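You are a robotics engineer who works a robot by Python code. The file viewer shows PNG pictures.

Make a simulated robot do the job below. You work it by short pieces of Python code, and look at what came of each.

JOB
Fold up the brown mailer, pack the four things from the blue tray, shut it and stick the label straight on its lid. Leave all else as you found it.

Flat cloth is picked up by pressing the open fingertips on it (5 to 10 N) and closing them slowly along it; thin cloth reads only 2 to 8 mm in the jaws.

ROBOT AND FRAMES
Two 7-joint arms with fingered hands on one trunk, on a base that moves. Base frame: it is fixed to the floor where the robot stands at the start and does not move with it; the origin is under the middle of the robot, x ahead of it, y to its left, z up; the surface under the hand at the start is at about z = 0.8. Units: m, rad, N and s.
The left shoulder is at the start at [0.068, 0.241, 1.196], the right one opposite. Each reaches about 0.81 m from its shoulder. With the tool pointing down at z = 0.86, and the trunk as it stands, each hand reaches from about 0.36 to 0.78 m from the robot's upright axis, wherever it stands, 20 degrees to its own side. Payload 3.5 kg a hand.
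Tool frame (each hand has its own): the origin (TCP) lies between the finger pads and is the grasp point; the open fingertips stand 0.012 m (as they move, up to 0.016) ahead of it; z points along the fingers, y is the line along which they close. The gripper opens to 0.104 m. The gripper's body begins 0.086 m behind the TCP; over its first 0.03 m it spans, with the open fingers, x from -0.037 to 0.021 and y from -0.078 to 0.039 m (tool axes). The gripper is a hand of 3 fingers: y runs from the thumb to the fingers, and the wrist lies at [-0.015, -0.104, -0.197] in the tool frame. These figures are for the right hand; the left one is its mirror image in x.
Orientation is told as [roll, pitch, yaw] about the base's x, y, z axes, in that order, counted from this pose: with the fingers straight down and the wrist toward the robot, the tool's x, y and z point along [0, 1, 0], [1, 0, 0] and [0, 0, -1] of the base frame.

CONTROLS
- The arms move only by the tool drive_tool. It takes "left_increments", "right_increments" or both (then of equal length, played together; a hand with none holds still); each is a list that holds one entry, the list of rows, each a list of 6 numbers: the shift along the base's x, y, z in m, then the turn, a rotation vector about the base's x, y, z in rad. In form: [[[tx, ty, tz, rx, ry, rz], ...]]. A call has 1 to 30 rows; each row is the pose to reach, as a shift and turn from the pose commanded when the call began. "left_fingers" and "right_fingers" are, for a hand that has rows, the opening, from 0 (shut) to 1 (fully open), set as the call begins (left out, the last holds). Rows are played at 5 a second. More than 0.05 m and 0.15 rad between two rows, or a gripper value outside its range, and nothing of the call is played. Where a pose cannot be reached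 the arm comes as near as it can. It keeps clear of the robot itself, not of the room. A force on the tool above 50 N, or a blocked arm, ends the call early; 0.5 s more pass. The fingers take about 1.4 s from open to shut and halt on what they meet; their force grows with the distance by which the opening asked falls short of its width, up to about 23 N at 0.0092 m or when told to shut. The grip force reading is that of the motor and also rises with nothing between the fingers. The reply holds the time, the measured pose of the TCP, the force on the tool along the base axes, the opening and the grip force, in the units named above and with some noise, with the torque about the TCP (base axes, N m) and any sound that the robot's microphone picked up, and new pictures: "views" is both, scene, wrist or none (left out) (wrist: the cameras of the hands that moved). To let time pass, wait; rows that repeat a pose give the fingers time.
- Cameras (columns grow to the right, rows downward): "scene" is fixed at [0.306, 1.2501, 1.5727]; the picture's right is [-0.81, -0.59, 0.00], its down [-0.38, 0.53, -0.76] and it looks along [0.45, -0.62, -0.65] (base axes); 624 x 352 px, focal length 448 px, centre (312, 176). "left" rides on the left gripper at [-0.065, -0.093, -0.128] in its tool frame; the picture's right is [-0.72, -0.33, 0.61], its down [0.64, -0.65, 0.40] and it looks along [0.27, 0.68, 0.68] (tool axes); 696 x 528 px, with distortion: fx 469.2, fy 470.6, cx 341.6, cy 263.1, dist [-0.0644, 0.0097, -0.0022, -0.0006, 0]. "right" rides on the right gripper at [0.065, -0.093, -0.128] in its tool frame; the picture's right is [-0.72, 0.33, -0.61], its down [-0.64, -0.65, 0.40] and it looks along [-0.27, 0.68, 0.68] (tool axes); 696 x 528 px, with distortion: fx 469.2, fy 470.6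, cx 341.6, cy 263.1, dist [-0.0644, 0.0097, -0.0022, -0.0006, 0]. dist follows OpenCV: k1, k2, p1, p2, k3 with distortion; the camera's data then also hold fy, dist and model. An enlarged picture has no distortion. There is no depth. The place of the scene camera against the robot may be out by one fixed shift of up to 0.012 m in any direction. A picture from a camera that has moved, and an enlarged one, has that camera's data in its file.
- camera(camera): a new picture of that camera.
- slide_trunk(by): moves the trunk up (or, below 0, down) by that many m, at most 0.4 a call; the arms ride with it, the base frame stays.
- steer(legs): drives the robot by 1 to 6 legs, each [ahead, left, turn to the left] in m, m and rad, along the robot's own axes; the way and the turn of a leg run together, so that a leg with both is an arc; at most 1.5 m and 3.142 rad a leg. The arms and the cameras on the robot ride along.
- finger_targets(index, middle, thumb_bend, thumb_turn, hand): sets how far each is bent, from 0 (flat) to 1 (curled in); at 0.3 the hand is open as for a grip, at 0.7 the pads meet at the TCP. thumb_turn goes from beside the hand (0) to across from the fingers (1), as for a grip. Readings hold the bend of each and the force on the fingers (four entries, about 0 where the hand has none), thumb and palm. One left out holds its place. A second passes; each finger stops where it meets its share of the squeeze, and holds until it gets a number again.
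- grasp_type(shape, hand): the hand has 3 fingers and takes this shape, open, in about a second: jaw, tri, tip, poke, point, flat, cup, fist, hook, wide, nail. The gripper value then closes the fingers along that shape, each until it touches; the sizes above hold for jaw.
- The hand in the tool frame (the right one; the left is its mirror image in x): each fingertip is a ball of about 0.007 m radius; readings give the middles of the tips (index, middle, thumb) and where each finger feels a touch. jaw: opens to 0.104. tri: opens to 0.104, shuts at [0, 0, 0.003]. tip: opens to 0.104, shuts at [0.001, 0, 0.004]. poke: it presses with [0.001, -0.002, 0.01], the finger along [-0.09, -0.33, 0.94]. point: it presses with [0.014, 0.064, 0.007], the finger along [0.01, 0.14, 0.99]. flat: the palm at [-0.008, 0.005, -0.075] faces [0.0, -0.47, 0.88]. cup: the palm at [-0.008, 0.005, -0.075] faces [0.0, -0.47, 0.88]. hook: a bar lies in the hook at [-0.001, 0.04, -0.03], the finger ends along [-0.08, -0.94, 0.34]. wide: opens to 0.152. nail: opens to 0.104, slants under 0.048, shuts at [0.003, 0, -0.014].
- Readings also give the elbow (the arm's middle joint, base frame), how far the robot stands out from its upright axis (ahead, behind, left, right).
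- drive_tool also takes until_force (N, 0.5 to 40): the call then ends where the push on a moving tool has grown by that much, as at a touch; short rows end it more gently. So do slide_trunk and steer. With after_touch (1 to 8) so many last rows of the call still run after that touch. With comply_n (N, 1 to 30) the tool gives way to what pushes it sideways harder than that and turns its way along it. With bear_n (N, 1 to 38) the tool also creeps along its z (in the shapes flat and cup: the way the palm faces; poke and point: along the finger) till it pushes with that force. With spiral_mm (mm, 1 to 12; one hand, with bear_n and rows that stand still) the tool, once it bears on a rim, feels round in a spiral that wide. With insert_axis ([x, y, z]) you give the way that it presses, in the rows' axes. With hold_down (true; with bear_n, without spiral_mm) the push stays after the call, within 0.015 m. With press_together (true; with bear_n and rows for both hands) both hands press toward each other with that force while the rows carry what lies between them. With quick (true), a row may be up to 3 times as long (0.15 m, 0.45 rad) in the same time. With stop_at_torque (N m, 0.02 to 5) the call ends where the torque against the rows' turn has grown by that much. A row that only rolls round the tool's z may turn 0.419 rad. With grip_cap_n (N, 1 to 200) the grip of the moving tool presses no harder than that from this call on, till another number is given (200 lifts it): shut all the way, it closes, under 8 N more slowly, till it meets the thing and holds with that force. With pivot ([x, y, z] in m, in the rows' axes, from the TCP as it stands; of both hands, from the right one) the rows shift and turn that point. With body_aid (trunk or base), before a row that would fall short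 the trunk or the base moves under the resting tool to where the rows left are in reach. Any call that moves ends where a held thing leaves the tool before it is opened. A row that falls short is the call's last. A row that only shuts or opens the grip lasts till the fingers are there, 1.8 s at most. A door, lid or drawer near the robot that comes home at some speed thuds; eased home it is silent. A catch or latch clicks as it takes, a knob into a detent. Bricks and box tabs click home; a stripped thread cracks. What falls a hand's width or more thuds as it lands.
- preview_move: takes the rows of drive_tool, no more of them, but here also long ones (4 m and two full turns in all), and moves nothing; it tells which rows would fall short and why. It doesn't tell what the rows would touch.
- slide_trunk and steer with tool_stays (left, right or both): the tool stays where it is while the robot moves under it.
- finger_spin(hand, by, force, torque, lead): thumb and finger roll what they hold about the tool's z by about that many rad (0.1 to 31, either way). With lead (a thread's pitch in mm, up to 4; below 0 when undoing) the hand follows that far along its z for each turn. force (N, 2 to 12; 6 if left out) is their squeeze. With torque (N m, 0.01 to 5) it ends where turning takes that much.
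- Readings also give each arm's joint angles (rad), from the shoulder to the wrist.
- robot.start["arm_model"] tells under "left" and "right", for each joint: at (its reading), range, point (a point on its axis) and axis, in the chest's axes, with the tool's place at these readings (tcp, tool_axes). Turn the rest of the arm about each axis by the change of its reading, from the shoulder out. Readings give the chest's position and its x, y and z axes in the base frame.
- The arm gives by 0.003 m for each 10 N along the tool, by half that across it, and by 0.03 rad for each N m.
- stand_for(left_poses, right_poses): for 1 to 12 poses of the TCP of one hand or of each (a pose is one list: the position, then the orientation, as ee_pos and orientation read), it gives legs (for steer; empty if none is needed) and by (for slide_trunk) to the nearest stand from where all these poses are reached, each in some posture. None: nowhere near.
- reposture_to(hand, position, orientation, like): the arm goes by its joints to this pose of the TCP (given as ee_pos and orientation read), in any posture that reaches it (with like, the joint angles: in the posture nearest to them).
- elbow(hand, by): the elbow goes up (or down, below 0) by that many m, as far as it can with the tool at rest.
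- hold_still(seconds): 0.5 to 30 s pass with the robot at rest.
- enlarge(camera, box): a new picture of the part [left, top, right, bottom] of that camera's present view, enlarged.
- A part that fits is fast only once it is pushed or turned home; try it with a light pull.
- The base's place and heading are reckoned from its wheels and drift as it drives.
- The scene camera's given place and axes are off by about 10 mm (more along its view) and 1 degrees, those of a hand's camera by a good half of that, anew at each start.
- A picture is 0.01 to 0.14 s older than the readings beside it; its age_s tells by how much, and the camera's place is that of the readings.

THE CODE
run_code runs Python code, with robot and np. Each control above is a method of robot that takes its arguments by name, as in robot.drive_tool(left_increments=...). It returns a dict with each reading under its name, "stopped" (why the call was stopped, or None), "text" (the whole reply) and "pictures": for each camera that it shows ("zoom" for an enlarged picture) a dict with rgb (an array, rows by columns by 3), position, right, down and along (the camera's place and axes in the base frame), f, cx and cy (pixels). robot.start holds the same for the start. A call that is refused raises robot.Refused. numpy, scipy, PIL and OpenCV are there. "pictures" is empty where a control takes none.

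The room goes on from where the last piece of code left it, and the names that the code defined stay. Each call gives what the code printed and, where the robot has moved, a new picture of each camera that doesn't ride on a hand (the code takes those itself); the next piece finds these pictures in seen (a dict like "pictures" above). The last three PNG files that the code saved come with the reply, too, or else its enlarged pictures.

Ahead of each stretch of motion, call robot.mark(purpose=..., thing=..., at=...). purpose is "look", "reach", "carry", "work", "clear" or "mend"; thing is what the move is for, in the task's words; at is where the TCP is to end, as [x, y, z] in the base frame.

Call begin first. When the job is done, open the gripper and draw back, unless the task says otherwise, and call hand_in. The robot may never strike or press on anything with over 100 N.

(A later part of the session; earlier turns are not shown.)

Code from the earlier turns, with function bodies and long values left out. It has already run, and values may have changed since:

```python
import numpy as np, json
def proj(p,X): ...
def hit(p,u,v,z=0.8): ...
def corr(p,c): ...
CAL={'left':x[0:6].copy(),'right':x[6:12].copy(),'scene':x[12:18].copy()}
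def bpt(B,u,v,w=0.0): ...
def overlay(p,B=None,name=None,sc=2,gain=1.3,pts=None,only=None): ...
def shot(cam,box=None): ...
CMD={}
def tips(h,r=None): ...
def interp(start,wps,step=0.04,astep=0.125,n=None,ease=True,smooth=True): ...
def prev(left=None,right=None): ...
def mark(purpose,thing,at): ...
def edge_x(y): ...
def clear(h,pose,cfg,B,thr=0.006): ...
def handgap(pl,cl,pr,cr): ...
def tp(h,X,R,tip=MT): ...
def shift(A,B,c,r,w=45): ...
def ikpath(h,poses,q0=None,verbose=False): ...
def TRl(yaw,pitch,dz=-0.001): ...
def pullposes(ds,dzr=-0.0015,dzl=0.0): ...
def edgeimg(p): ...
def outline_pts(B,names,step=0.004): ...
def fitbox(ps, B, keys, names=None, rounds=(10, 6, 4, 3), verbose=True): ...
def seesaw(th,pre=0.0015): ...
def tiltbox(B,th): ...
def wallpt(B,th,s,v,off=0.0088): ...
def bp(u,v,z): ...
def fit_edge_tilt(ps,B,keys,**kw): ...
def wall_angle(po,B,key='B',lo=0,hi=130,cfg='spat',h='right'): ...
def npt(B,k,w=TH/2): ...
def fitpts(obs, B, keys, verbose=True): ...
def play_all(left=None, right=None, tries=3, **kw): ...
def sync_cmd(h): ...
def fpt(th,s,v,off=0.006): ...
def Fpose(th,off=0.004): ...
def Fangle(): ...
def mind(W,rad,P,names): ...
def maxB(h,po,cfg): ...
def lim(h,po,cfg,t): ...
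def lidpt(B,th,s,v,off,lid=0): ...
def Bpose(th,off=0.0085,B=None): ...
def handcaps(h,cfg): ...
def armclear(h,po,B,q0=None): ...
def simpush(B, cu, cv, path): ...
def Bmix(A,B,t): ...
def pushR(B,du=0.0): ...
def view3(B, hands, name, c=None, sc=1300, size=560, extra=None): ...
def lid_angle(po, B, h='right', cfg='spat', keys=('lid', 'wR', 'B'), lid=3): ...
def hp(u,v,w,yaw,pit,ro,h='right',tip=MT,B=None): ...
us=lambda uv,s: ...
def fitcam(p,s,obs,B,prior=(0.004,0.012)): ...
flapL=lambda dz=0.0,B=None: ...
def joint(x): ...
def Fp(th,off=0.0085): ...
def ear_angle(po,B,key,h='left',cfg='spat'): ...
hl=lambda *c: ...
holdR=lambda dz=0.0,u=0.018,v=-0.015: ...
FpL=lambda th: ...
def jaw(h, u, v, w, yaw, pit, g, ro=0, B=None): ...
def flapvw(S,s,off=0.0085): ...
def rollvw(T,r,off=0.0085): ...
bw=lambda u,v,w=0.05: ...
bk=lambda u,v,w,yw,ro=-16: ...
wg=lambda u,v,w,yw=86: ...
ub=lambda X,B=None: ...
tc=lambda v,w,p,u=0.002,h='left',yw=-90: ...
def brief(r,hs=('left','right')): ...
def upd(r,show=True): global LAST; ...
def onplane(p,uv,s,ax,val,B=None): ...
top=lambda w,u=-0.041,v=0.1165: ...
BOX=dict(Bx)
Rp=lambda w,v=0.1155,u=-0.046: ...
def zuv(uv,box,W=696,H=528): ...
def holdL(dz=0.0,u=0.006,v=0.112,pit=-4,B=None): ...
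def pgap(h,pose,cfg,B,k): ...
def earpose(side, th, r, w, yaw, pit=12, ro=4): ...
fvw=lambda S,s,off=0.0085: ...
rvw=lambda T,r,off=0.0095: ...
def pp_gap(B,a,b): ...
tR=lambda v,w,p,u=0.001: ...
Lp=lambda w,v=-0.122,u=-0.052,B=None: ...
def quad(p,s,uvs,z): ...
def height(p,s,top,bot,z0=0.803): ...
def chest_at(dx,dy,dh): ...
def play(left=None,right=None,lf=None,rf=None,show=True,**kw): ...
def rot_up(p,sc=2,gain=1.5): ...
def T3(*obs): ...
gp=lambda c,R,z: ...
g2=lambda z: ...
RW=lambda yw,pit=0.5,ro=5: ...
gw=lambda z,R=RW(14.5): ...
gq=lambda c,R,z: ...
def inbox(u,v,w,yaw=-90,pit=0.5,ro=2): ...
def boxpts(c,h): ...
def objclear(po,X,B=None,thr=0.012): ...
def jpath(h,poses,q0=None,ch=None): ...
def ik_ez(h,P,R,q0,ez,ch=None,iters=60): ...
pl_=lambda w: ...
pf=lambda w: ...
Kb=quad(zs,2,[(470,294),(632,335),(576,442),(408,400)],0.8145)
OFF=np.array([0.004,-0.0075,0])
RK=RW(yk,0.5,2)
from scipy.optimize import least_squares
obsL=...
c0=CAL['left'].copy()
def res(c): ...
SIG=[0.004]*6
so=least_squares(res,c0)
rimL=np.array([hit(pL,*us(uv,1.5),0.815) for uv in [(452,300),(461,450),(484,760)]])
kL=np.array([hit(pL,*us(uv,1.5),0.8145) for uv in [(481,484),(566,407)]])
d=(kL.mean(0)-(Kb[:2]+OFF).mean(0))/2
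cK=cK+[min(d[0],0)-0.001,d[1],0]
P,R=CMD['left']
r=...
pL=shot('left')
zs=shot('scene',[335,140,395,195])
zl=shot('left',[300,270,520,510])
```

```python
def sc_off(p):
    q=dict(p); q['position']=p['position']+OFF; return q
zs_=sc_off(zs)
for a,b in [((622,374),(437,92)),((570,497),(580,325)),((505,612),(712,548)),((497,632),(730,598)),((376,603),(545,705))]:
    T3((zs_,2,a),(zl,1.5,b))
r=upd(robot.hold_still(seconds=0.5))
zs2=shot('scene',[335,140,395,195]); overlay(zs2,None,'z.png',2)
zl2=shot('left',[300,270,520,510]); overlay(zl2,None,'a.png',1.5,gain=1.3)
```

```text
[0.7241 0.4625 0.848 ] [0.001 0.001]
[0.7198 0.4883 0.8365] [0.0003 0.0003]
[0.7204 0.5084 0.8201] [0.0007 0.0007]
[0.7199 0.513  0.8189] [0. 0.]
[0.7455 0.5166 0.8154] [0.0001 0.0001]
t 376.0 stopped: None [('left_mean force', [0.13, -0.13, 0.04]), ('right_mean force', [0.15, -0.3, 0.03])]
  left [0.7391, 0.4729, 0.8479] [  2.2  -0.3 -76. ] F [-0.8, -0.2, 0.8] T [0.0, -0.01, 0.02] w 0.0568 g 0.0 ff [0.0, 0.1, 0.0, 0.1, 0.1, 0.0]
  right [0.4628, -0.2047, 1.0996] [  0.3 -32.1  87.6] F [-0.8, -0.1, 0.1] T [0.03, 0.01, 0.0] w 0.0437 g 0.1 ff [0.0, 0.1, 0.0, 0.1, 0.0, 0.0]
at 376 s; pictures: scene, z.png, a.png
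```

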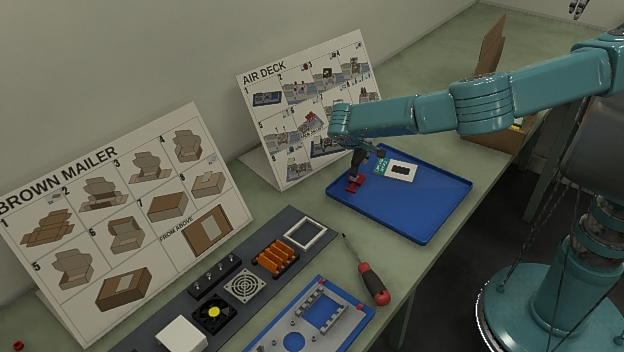

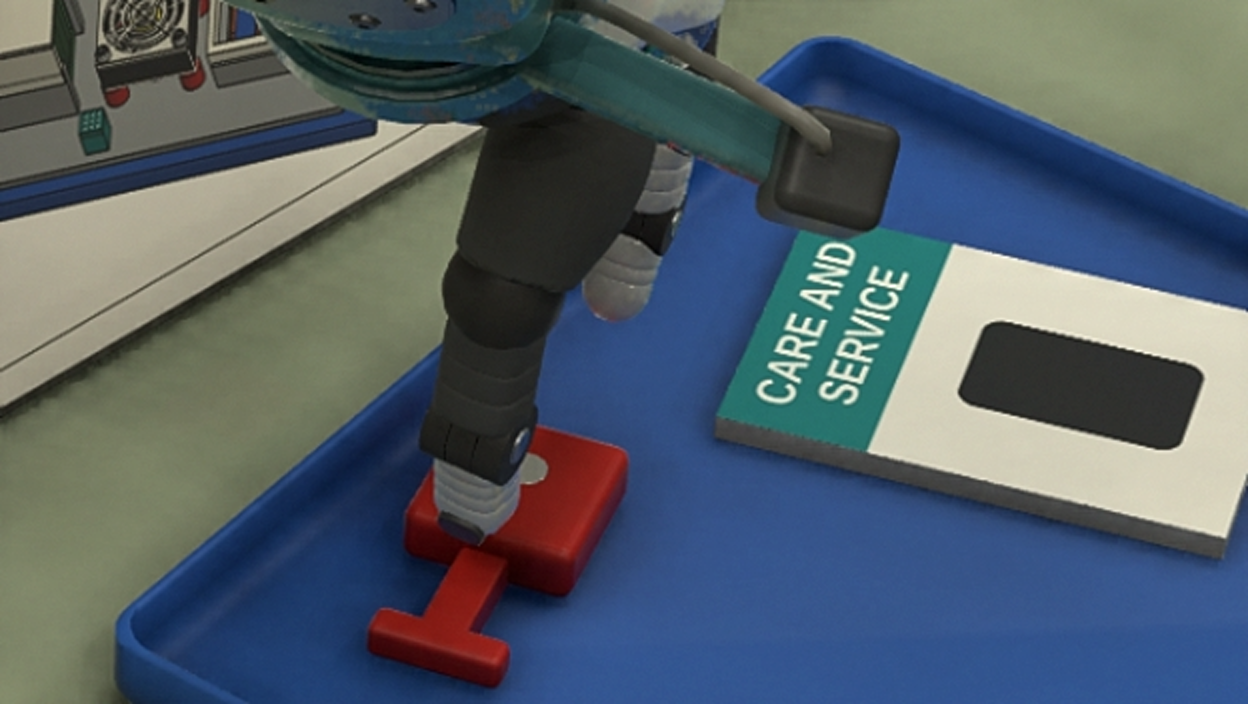

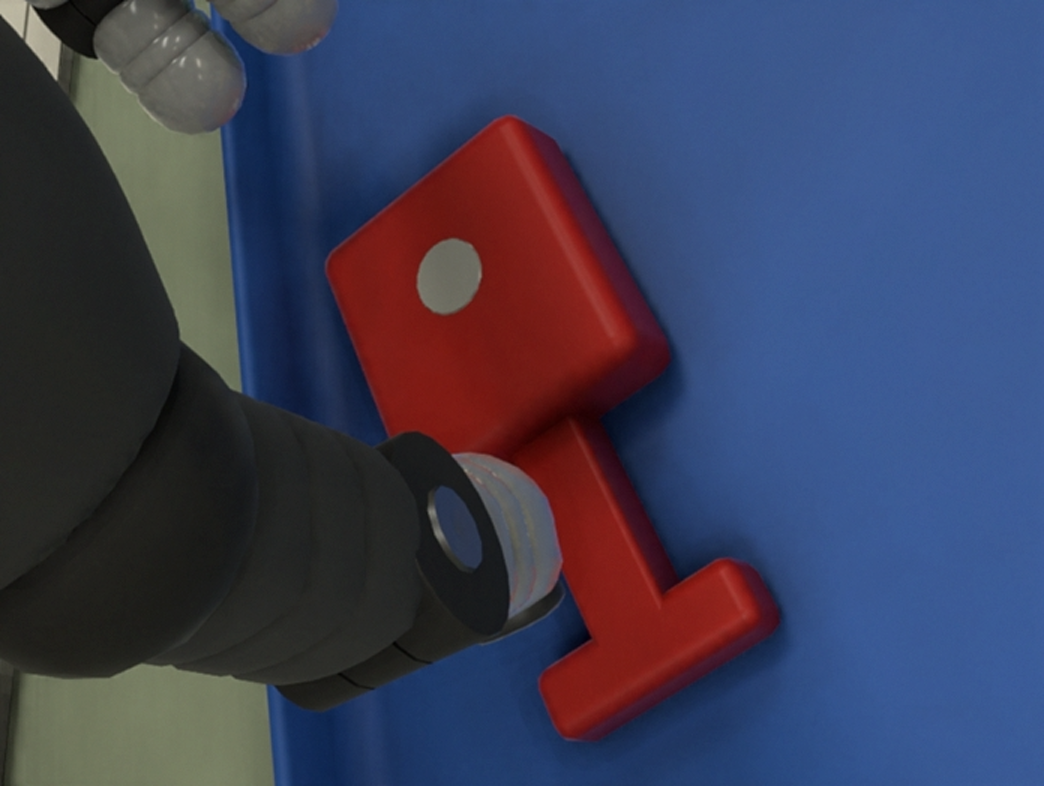

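```python
zs_=sc_off(zs2)
for a,b in [((618,452),(508,125)),((563,553),(622,345)),((499,645),(735,567)),((492,663),(757,617)),((372,633),(560,728))]:
    T3((zs_,2,a),(zl2,1.5,b))
K2=np.array([hit(zl2,*us(uv,1.5),0.8145) for uv in [(323,262),(508,110),(632,350)]]); print(np.round(K2,4))
K2s=np.array([hit(zs_,*us(uv,2),0.8145) for uv in [(630,451),(571,555),(402,516)]]); print(np.round(K2s,4))
print('rim inner top',np.round([hit(zl2,*us(uv,1.5),0.815) for uv in [(230,100),(254,400),(286,770)]],4))
print('rim outer top',np.round([hit(zl2,*us(uv,1.5),0.815) for uv in [(217,100),(241,400),(274,770)]],4))
print('rim inner top scene',np.round([hit(zs_,*us(uv,2),0.815) for uv in [(300,479),(400,395),(700,152)]],4))
```

```text
[0.7299 0.4524 0.819 ] [0.0003 0.0003]
[0.7234 0.4842 0.8179] [0.0007 0.0007]
[0.7218 0.5085 0.8113] [0. 0.]
[0.7206 0.5137 0.8112] [0.0005 0.0005]
[0.7463 0.5182 0.8095] [0.0013 0.0013]
[[0.7652 0.4552 0.8145]
 [0.7318 0.4475 0.8145]
 [0.7246 0.4839 0.8145]]
[[0.7303 0.446  0.8145]
 [0.7229 0.4805 0.8145]
 [0.7565 0.4906 0.8145]]
rim inner top [[0.7771 0.4225 0.815 ]
 [0.7801 0.4698 0.815 ]
 [0.7826 0.515  0.815 ]]
rim outer top [[0.7796 0.4212 0.815 ]
 [0.7824 0.469  0.815 ]
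 [0.7845 0.5146 0.815 ]]
rim inner top scene [[0.7791 0.4938 0.815 ]
 [0.7775 0.4594 0.815 ]
 [0.7706 0.3514 0.815 ]]
at 376 s; pictures: none, as the robot has not moved
```

```python
sync_cmd('left'); P,R=CMD['left']
RK2=RW(11,0.3,2.0); IDX=np.array([-0.006,0.0535,0.0033])
gk=lambda z,R=RK2:(np.array([0.7686,0.4700,0])-(R@IDX)*[1,1,0]+[0,0,z],R)
rows=interp(CMD['left'],[(np.array([0.728,0.470,0.848]),RW(-35,0,2)),gk(0.838),gk(0.829)],astep=0.135)
jpath('left',rows[1::3]+[gk(0.816)]); prev(left=rows+[gk(0.816)])
```

```text
[0.735 0.471 0.848] [ 1.39  1.53 -1.78  1.33  2.45 -0.81 -1.48] 0.0 0.42 elbow [0.45 0.57 1.18] d 0.491
[0.73  0.47  0.848] [ 1.34  1.64 -1.75  1.58  2.15 -0.49 -0.9 ] 0.0 0.72 elbow [0.42 0.59 1.19] d 0.449
[0.723 0.469 0.847] [ 1.2   1.7  -1.65  1.79  1.24 -0.36  0.3 ] 0.0 0.72 elbow [0.41 0.59 1.2 ] d 0.408
[0.716 0.466 0.843] [ 1.27  1.69 -1.73  1.94  0.63 -0.62  1.21] 0.0 0.57 elbow [0.41 0.59 1.19] d 0.376
[0.715 0.466 0.816] [ 1.23  1.61 -1.77  1.92  0.47 -0.74  1.52] 0.0 0.59 elbow [0.43 0.58 1.18] d 0.380
every row is in reach
left fingertips at the last pose, as now bent (base frame): [[0.752, 0.467, 0.812], [0.748, 0.484, 0.812], [0.68, 0.459, 0.813]]
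at 376 s; pictures: scene
```

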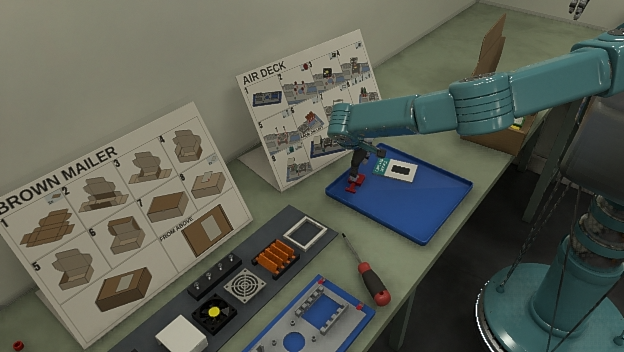

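```python
rows=interp(CMD['left'],[(np.array([0.728,0.470,0.848]),RW(-35,-6,2)),gk(0.838),gk(0.829)],astep=0.135); print(ikpath('left',rows))
mark('mend','red key',gk(0.816)[0])
r=play(left=rows,lf=0.62,grip_cap_n=200); print(r['left_joint angles'],r['left_elbow']); print(np.round(tips('left'),4))
zl=shot('left',[250,150,500,400]); overlay(zl,None,'l.png',1.5,pts=[t*[1,1,0]+[0,0,z] for t in tips('left')[:2] for z in (t[2],0.815)])
zs=shot('scene',[335,150,385,195]); overlay(zs,None,'z.png',2,pts=[t*[1,1,0]+[0,0,z]-OFF for t in tips('left')[:2] for z in (t[2],0.815)])
```

```text
('err 0.0000 margin 0.40 elbow z 1.174', array([ 1.13,  1.63, -1.64,  1.95,  0.51, -0.75,  1.48]))
t 379.1 stopped: None []
  left [0.7164, 0.4676, 0.8286] [ 2.1 -0.4 11.1] F [0.0, -0.1, 0.2] T [0.0, -0.01, -0.04] w 0.095 g 0.1 ff [0.1, 0.1, 0.0, 0.0, 0.0, 0.1]
  right [0.4627, -0.2047, 1.0996] [  0.3 -32.1  87.6] F [0.0, 0.4, 0.0] T [0.0, -0.01, 0.02] w 0.0437 g 0.1 ff [0.0, 0.0, 0.1, 0.1, 0.1, 0.1]
[1.361, 1.634, -1.857, 1.948, 0.511, -0.763, 1.468] [0.4217, 0.5875, 1.184]
[[0.7709 0.4719 0.8249]
 [0.7678 0.489  0.8252]
 [0.6628 0.4575 0.8254]]
at 379 s; pictures: scene, l.png, z.png
```

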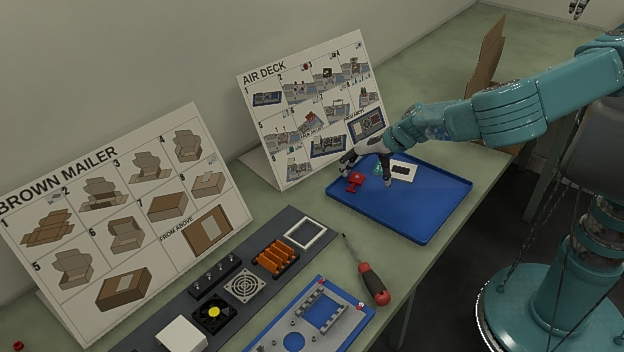

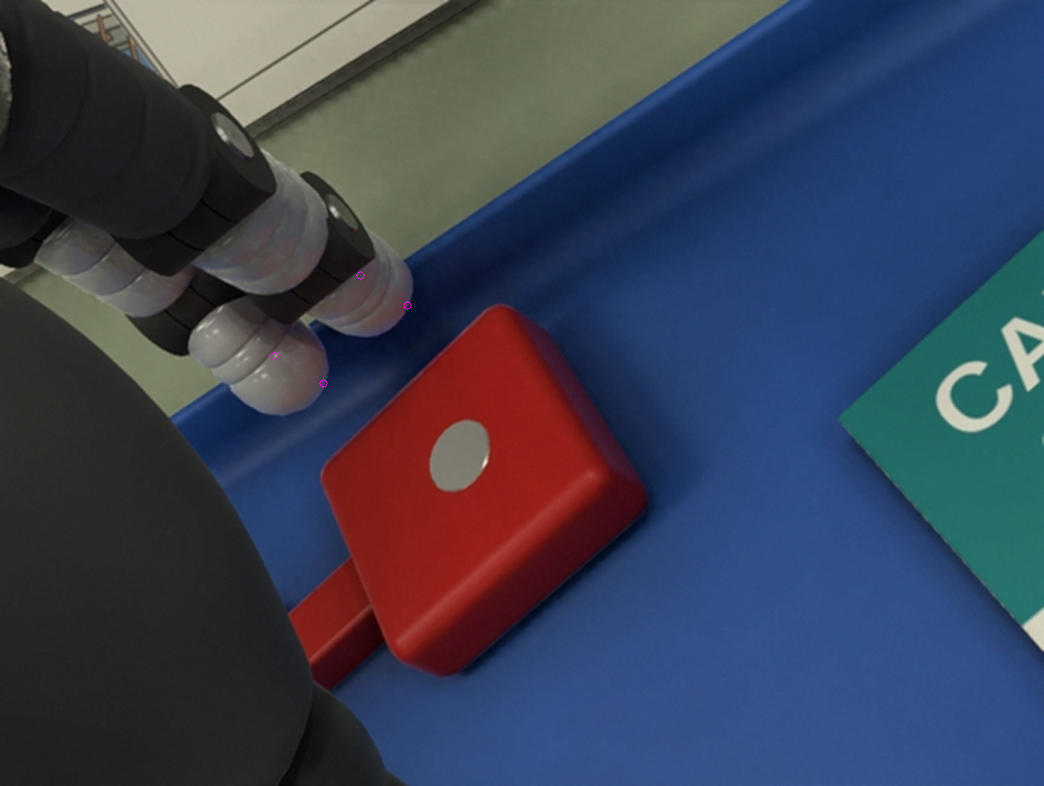

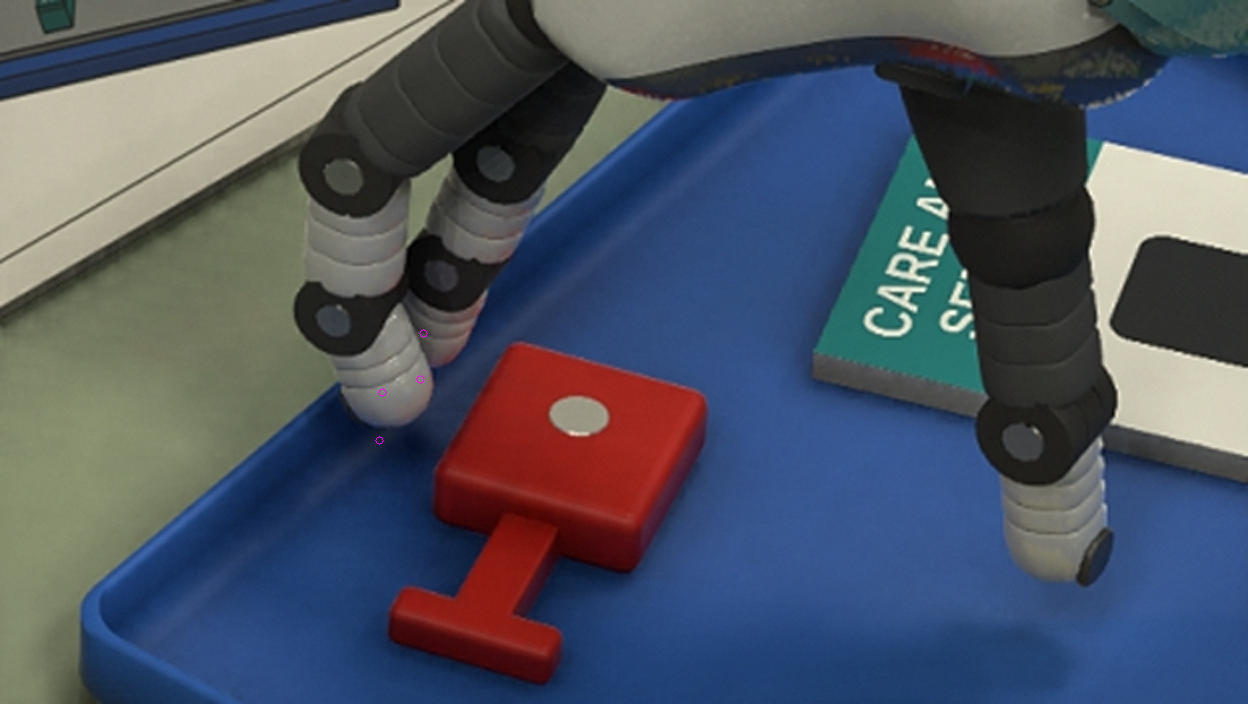

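```python
print(np.round([hit(zl,*us(uv,1.5),0.815) for uv in [(425,258),(330,319),(490,309),(325,467)]],4))
dk=np.array([-0.0022,-0.0022,0]); g3=lambda z:(gk(z)[0]+dk,RK2)
r=play(left=[g3(z) for z in (0.826,0.822,0.819,0.8165,0.8145)],until_force=2.5); print(np.round(tips('left'),4)); sync_cmd('left')
if r['left_ee_pos'][2]<0.8175:
    P,R=CMD['left']; P=P*[1,1,0]+[0,0,0.8166]; mark('work','red key',P)
    r=play(left=[(P+R[:,1]*d,R) for d in (0.001,0.005,0.010,0.014,0.016,0.016,0.016)],lf=0.15,grip_cap_n=10,bear_n=2); print(np.round(tips('left'),4),r['left_fingertips']); sync_cmd('left')
zl=shot('left',[220,150,520,450]); overlay(zl,None,'l.png',1.5)
zs=shot('scene',[340,150,390,195]); overlay(zs,None,'z.png',2)
```

```text
[[0.7767 0.4673 0.815 ]
 [0.778  0.4858 0.815 ]
 [0.7614 0.4594 0.815 ]
 [0.7543 0.4914 0.815 ]]
t 380.1 stopped: stopped in row 3 (left hand): the force on the tool changed by as much as was asked; the commanded pose now lies on the row's line, as far along as the tool got []
  extra: ["stopped in row 3 (left hand): the force on the tool changed by as much as was asked; the commanded pose now lies on the row's line, as far along as the tool got"]
  left [0.7137, 0.4641, 0.8272] [ 2.1 -0.3 11.1] F [-1.3, -0.1, 0.4] T [0.01, 0.04, 0.0] w 0.0953 g 0.1 ff [0.1, 0.0, 0.1, 0.1, 0.0, 0.0]
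  right [0.4627, -0.2048, 1.0995] [  0.3 -32.1  87.6] F [-1.0, -0.7, -0.1] T [-0.02, -0.04, 0.0] w 0.0437 g 0.0 ff [0.0, 0.1, 0.0, 0.0, 0.0, 0.1]
[[0.7682 0.4684 0.8234]
 [0.7651 0.4855 0.8237]
 [0.6601 0.454  0.8241]]
at 380 s; pictures: scene, l.png, z.png
```

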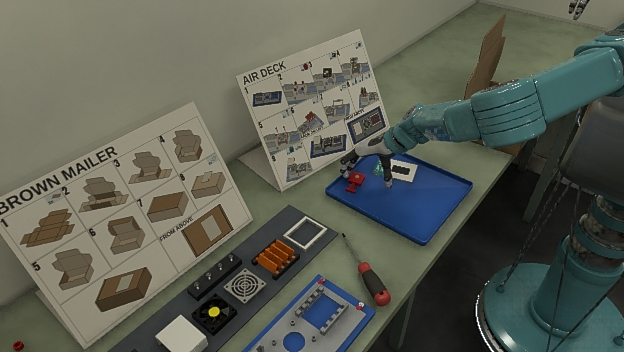

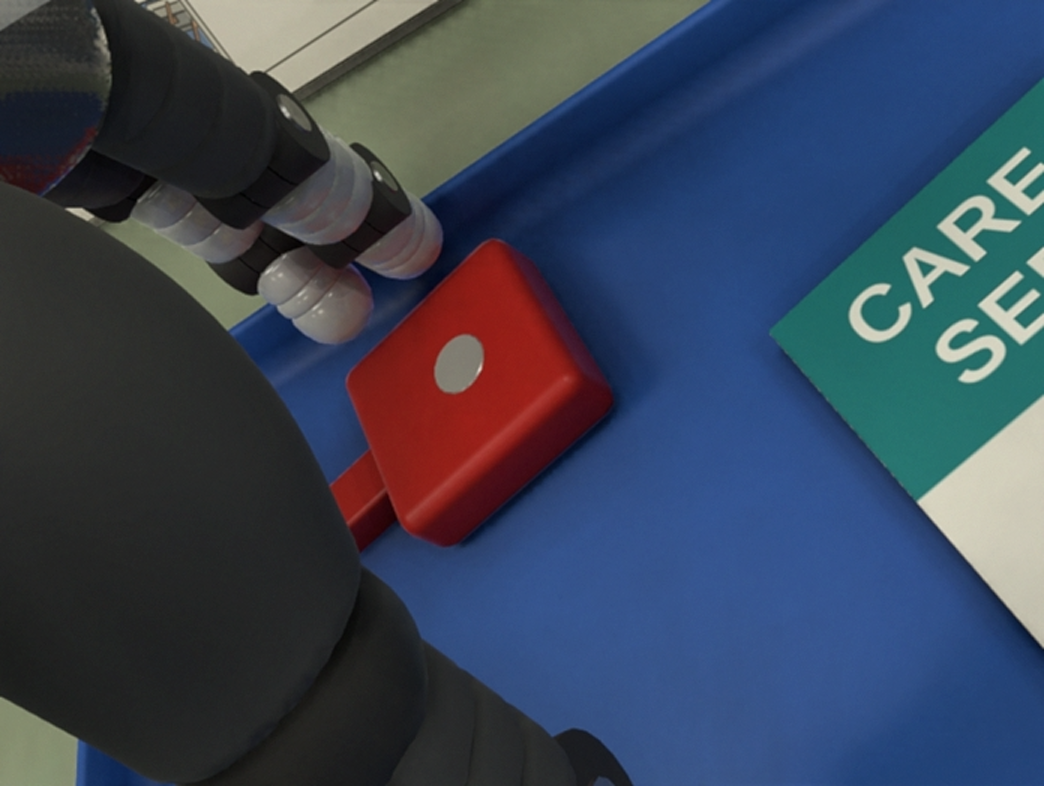

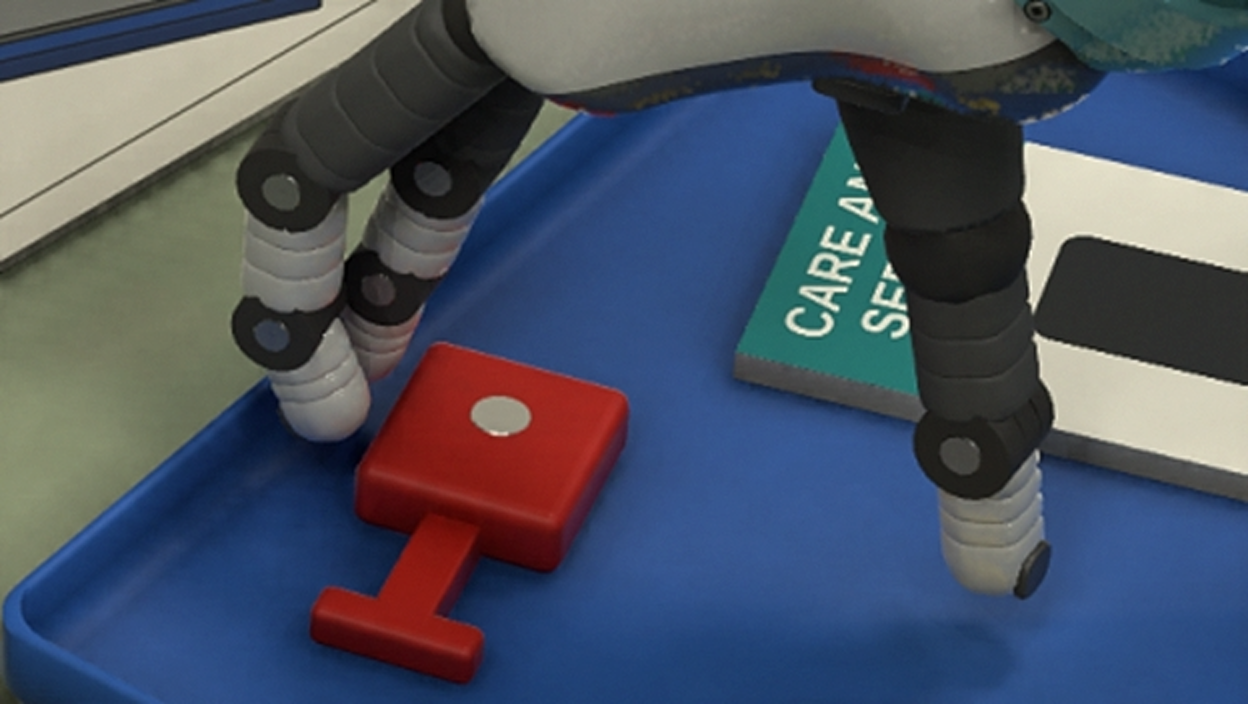

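```python
r=play(left=[g3(z) for z in (0.824,0.8205,0.818,0.8166)],until_force=4); print(np.round(tips('left'),4)); sync_cmd('left')
if r['left_ee_pos'][2]<0.8178:
    P,R=CMD['left']; P=P*[1,1,0]+[0,0,0.8166]; mark('work','red key',P)
    r=play(left=[(P+R[:,1]*d,R) for d in (0.0,0.003,0.008,0.012,0.015,0.015,0.015)],lf=0.15,grip_cap_n=10,bear_n=2); print(np.round(tips('left'),4),r['left_fingertips']); sync_cmd('left')
zl=shot('left',[220,150,520,450]); overlay(zl,None,'l.png',1.5)
zs=shot('scene',[340,150,390,195]); overlay(zs,None,'z.png',2)
```

```text
t 381.4 stopped: None []
  left [0.7137, 0.4624, 0.8165] [ 2.1 -0.3 11.1] F [0.4, -0.4, 1.1] T [-0.02, -0.03, 0.02] w 0.0949 g 0.0 ff [0.1, 0.1, 0.0, 0.1, 0.0, 0.1]
  right [0.4628, -0.2047, 1.0996] [  0.3 -32.1  87.6] F [-1.0, -0.3, -1.2] T [0.0, -0.02, -0.03] w 0.0437 g 0.1 ff [0.0, 0.0, 0.0, 0.1, 0.1, 0.1]
[[0.7682 0.4667 0.8127]
 [0.7651 0.4838 0.813 ]
 [0.6601 0.4523 0.8134]]
t 384.8 stopped: None [('left_mean force', [-0.63, -0.27, 1.73]), ('right_mean force', [-0.15, -0.28, 0.13])]
  extra: ['left_touch: [[-0.0063, 0.0172, 0.0049], [0.0111, 0.0168, 0.0039], [-0.0009, -0.0219, 0.0051]]']
  left [0.729, 0.4661, 0.8163] [ 2.1 -0.3 11.1] F [-1.0, -0.2, 2.8] T [-0.03, 0.06, -0.05] w 0.031 g 9.9 ff [6.3, 3.4, 0.0, 0.1, 11.6, 0.0]
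  right [0.4626, -0.2049, 1.0997] [  0.2 -32.1  87.6] F [0.0, 0.9, -0.5] T [-0.01, 0.0, 0.01] w 0.0437 g 0.0 ff [0.0, 0.0, 0.0, 0.0, 0.0, 0.0]
[[0.7508 0.4646 0.8122]
 [0.7478 0.4816 0.8128]
 [0.7042 0.4611 0.8132]] [[-0.0058, 0.0211, 0.004], [0.0114, 0.0214, 0.004], [-0.0002, -0.0253, 0.003]]
at 385 s; pictures: scene, l.png, z.png
```

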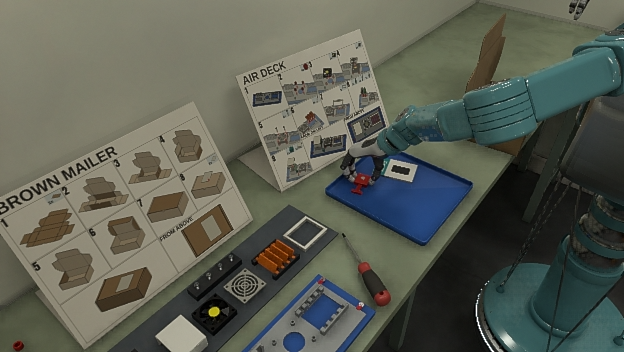

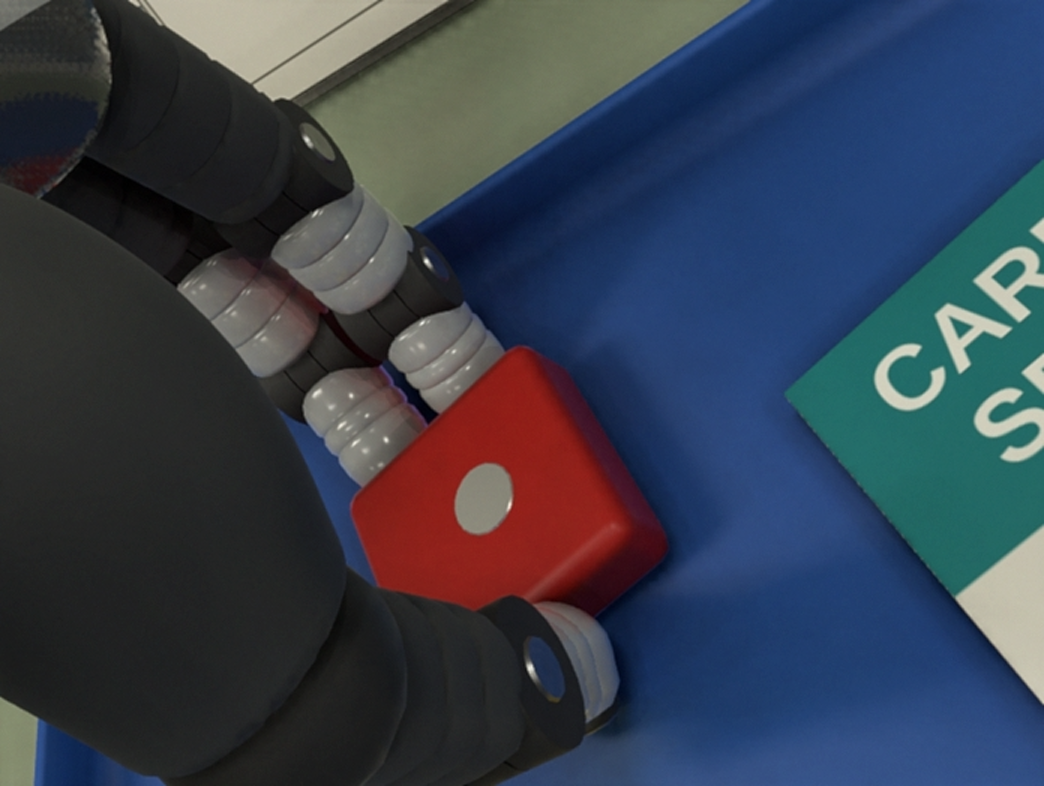

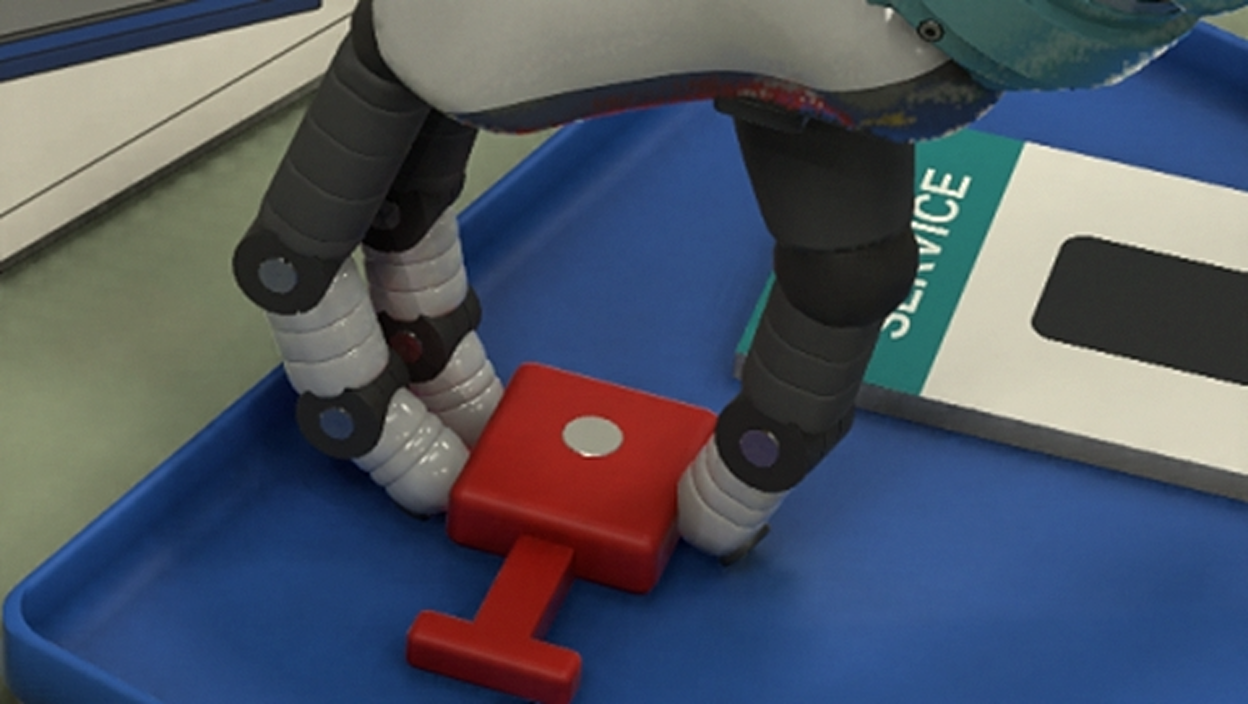

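```python
P,R=CMD['left']; mark('carry','red key',bpt(BOX,0.035,0.03,0.016))
r=play(left=[(P+[0,0,dz],R) for dz in (0.003,0.008,0.014,0.018)]); print(r['left_fingertips'],r['left_joint angles'],r['left_elbow'])
print(np.round(np.array(r['left_touch'])-np.array(r['left_fingertips']),4))
zl=shot('left',[220,150,520,450]); overlay(zl,None,'l.png',1.5)
zs=shot('scene',[340,150,390,195]); overlay(zs,None,'z.png',2)
```

```text
t 386.0 stopped: None []
  extra: ['left_touch: [[-0.0066, 0.0162, 0.0041], [0.0116, 0.0158, 0.0034], [-0.0003, -0.0199, 0.0027]]']
  left [0.7281, 0.4657, 0.8334] [ 2.1 -0.3 11.1] F [0.8, -1.0, -0.6] T [0.02, 0.01, 0.0] w 0.031 g 10.2 ff [5.7, 3.7, 0.1, 0.0, 9.5, 0.0]
  right [0.4627, -0.2047, 1.0996] [  0.3 -32.1  87.6] F [0.0, -1.0, -1.1] T [-0.06, 0.01, -0.02] w 0.0437 g 0.0 ff [0.0, 0.0, 0.1, 0.0, 0.1, 0.0]
[[-0.0058, 0.0211, 0.004], [0.0114, 0.0214, 0.004], [-0.0002, -0.0253, 0.003]] [1.358, 1.614, -1.82, 1.913, 0.564, -0.763, 1.419] [0.4266, 0.5829, 1.1843]
[[-0.0008 -0.0049  0.0001]
 [ 0.0002 -0.0056 -0.0006]
 [-0.0001  0.0054 -0.0003]]
at 386 s; pictures: scene, l.png, z.png
```

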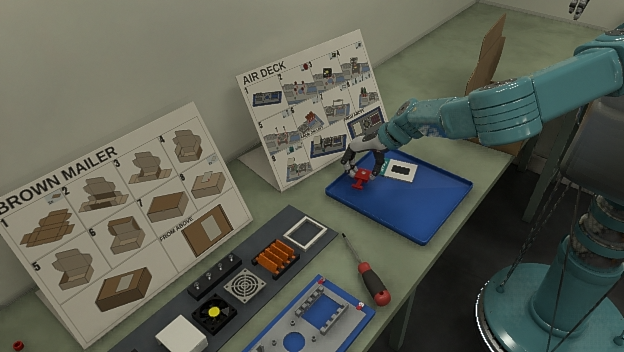

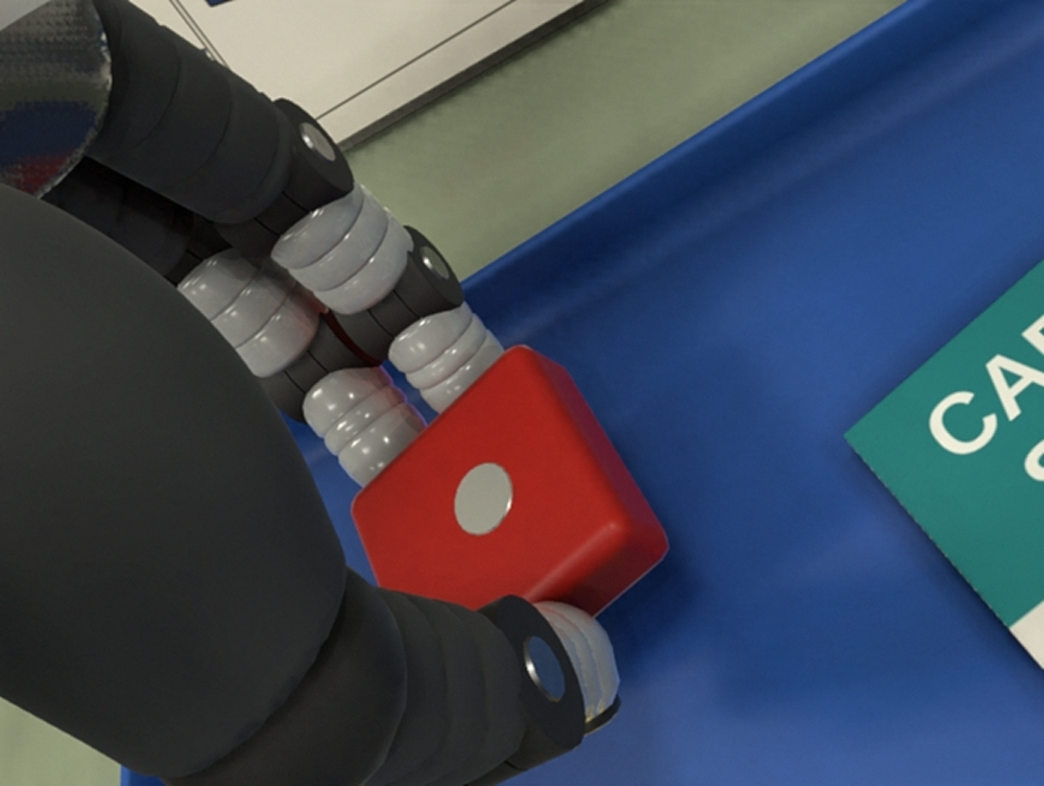

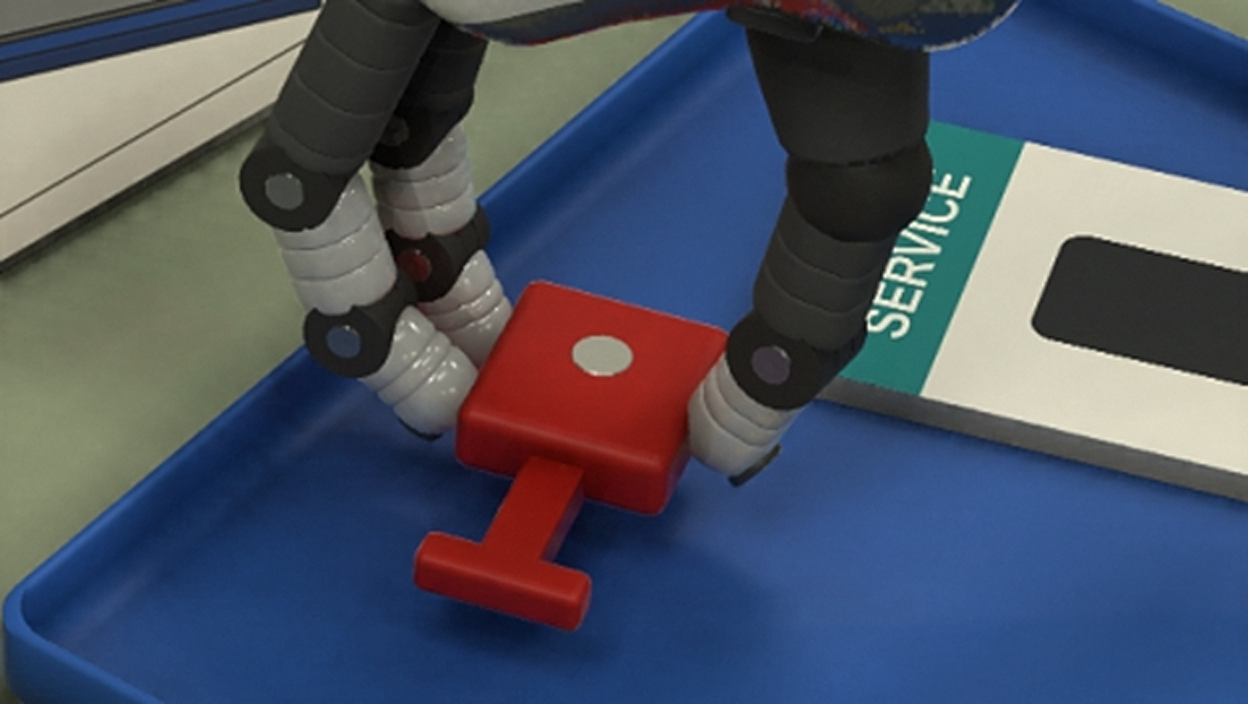

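```python
pk=lambda w:inbox(-0.018,-0.050,w,-88)
wp=[(np.array([0.70,0.452,0.853]),RW(2,-2,2)),(np.array([0.628,0.395,0.868]),RW(-28,-9,2)),(np.array([0.572,0.29,0.886]),RW(-68,-7,2)),(np.array([0.540,0.20,0.901]),RW(-85,9,2)),inbox(-0.002,0.11,0.110,-88,14),inbox(-0.014,-0.015,0.100,-88,5),pk(0.062),pk(0.040)]
rows=interp(CMD['left'],wp,step=0.042); print(len(rows),ikpath('left',rows))
XK=np.vstack([boxpts([0.002,-0.002,0.0075],[0.019,0.018,0.006]),boxpts([0.052,-0.002,0.0075],[0.005,0.014,0.004])])
bad=[c for po in rows for c in clear('left',po,0.32,BOX,0.009)+objclear(po,XK,thr=0.010)]; print(bad,[armclear('left',po,BOX)[1] for po in rows[-5:]+[pk(0.026)]])
if not bad:
    mark('carry','red key',pk(0.026)[0])
    r=play(left=rows); print(r['left_joint angles'],r['left_elbow'])
    pL=shot('left'); overlay(pL,BOX,'l.png',1.5,only=['base','F','sR','iR','B']); pR=shot('right'); overlay(pR,None,'r.png',1.5)
```

```text
25 ('err 0.0000 margin 0.02 elbow z 1.028', array([ 1.06,  0.45, -1.44,  2.01,  0.7 , -1.06,  0.4 ]))
[] [(np.float64(0.067), 'flap'), (np.float64(0.05), 'flap'), (np.float64(0.036), 'flap'), (np.float64(0.025), 'flap'), (np.float64(0.025), 'flap'), (np.float64(0.023), 'wL')]
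t 391.4 stopped: None []
  extra: ['left_touch: [[-0.0061, 0.0155, 0.0044], [0.0101, 0.0149, 0.0041], [-0.0012, -0.0193, 0.0024]]']
  left [0.5107, -0.0575, 0.8407] [  1.6  -0.3 -85.7] F [0.9, 0.9, 0.1] T [-0.02, -0.01, 0.01] w 0.0311 g 9.8 ff [5.8, 3.9, 0.0, 0.0, 9.8, 0.0]
  right [0.4627, -0.2047, 1.0994] [  0.3 -32.1  87.6] F [0.4, -0.1, -0.4] T [0.01, 0.0, 0.0] w 0.0437 g 0.1 ff [0.1, 0.0, 0.0, 0.1, 0.0, 0.1]
[1.199, 0.457, -1.592, 2.004, 0.728, -0.965, 0.515] [0.5832, 0.3158, 1.0599]
at 391 s; pictures: scene, l.png, r.png
```

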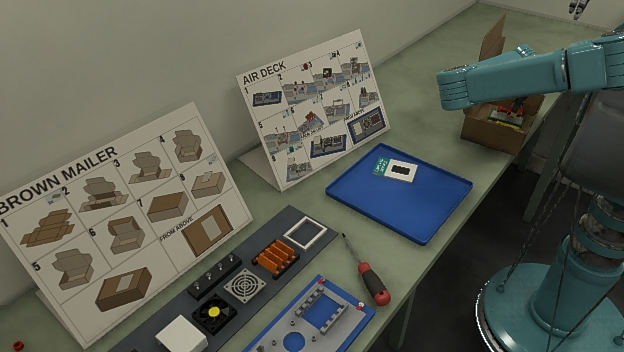

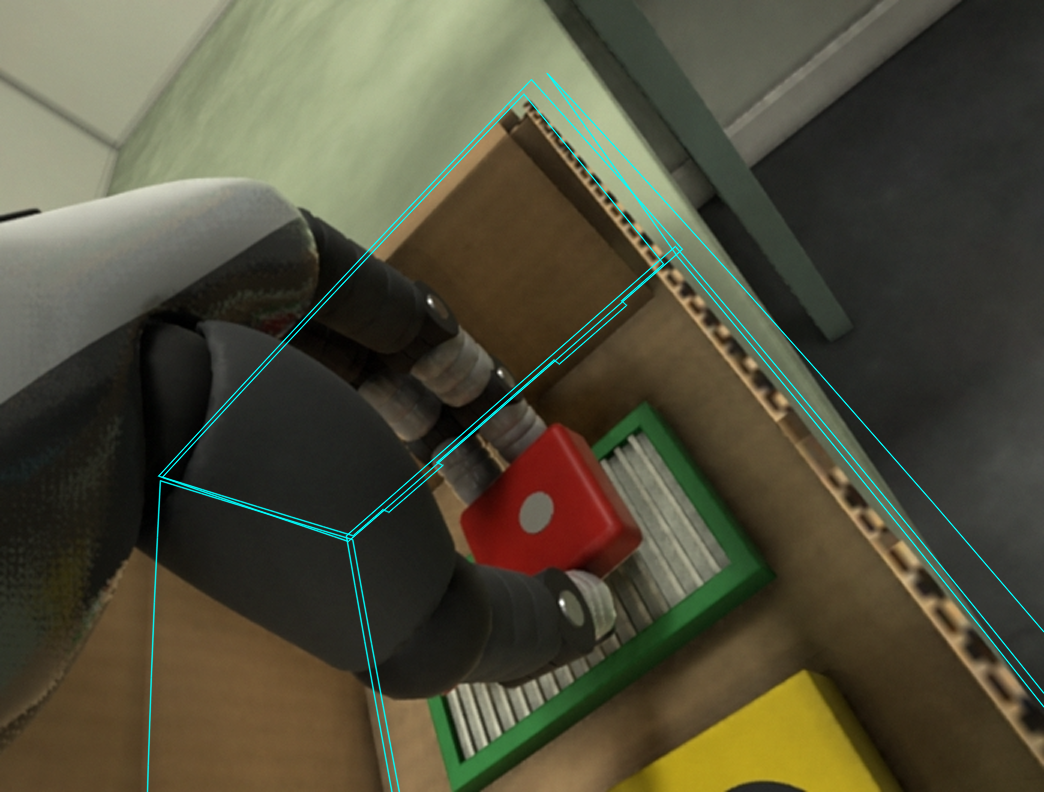

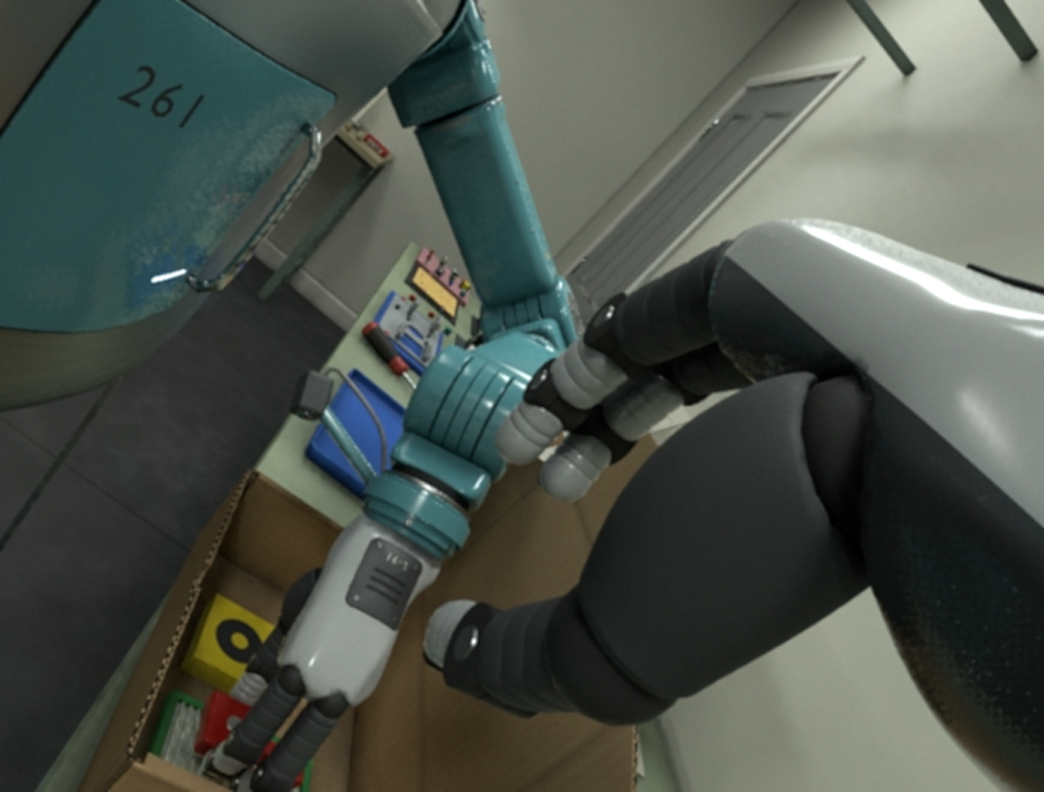

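```python
Fq=np.array([hit(pL,*us(uv,1.5),0.8135) for uv in [(643,402),(752,560),(449,780)]]); print(np.round(Fq,4)); cf=(Fq[0]+Fq[2])/2; print(cf)
P,R=CMD['left']; dy=float(np.clip(cf[1]-0.002-P[1],-0.01,0.012)); print(dy)
r=play(left=[(P*[1,1,0]+[0,dy*k,z],R) for k,z in ((0.6,0.836),(1,0.832),(1,0.829),(1,0.8265),(1,0.824))],until_force=3); sync_cmd('left')
P,R=CMD['left']; mark('clear','red key',P+[0,0.02,0.07])
if r['left_ee_pos'][2]<0.8305:
    r=play(left=[(P+[0,0,0.001],R),(P+[0,0,0.002],R),(P+[0,0,0.012],R),(P+[0.001,0.006,0.038],R),(P+[0.003,0.025,0.066],R)],lf=0.30)
    pL=shot('left'); overlay(pL,BOX,'l.png',1.5,only=['base','F','sR','iR','B'])
zs=shot('scene',[365,145,435,195]); overlay(zs,None,'z.png',2,gain=1.3)
```

```text
[[ 0.4823 -0.0849  0.8135]
 [ 0.4777 -0.0321  0.8135]
 [ 0.5753 -0.0238  0.8135]]
[ 0.5288 -0.0543  0.8135]
0.0023777299469354973
t 392.6 stopped: None []
  extra: ['left_touch: [[-0.0059, 0.0151, 0.0042], [0.0102, 0.0159, 0.0042], [-0.0022, -0.0227, 0.0053]]']
  left [0.5107, -0.0573, 0.8257] [  1.7  -0.5 -85.7] F [-0.2, 1.3, 2.9] T [0.12, 0.0, -0.01] w 0.0311 g 10.5 ff [5.7, 3.8, 0.0, 0.0, 12.2, 0.0]
  right [0.4628, -0.2047, 1.0996] [  0.3 -32.1  87.6] F [0.2, 0.0, -0.6] T [0.01, 0.01, -0.01] w 0.0437 g 0.1 ff [0.0, 0.0, 0.1, 0.0, 0.0, 0.1]
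t 394.1 stopped: None []
  left [0.513, -0.0302, 0.8899] [  1.7  -0.6 -85.6] F [0.5, 0.1, -0.1] T [0.01, 0.0, 0.02] w 0.0451 g 0.1 ff [0.0, 0.1, 0.0, 0.1, 0.1, 0.1]
  right [0.4628, -0.2047, 1.0995] [  0.3 -32.1  87.6] F [-0.4, -0.2, -0.3] T [0.0, 0.0, -0.02] w 0.0437 g 0.1 ff [0.1, 0.0, 0.0, 0.1, 0.0, 0.1]
at 394 s; pictures: scene, l.png, z.png
```

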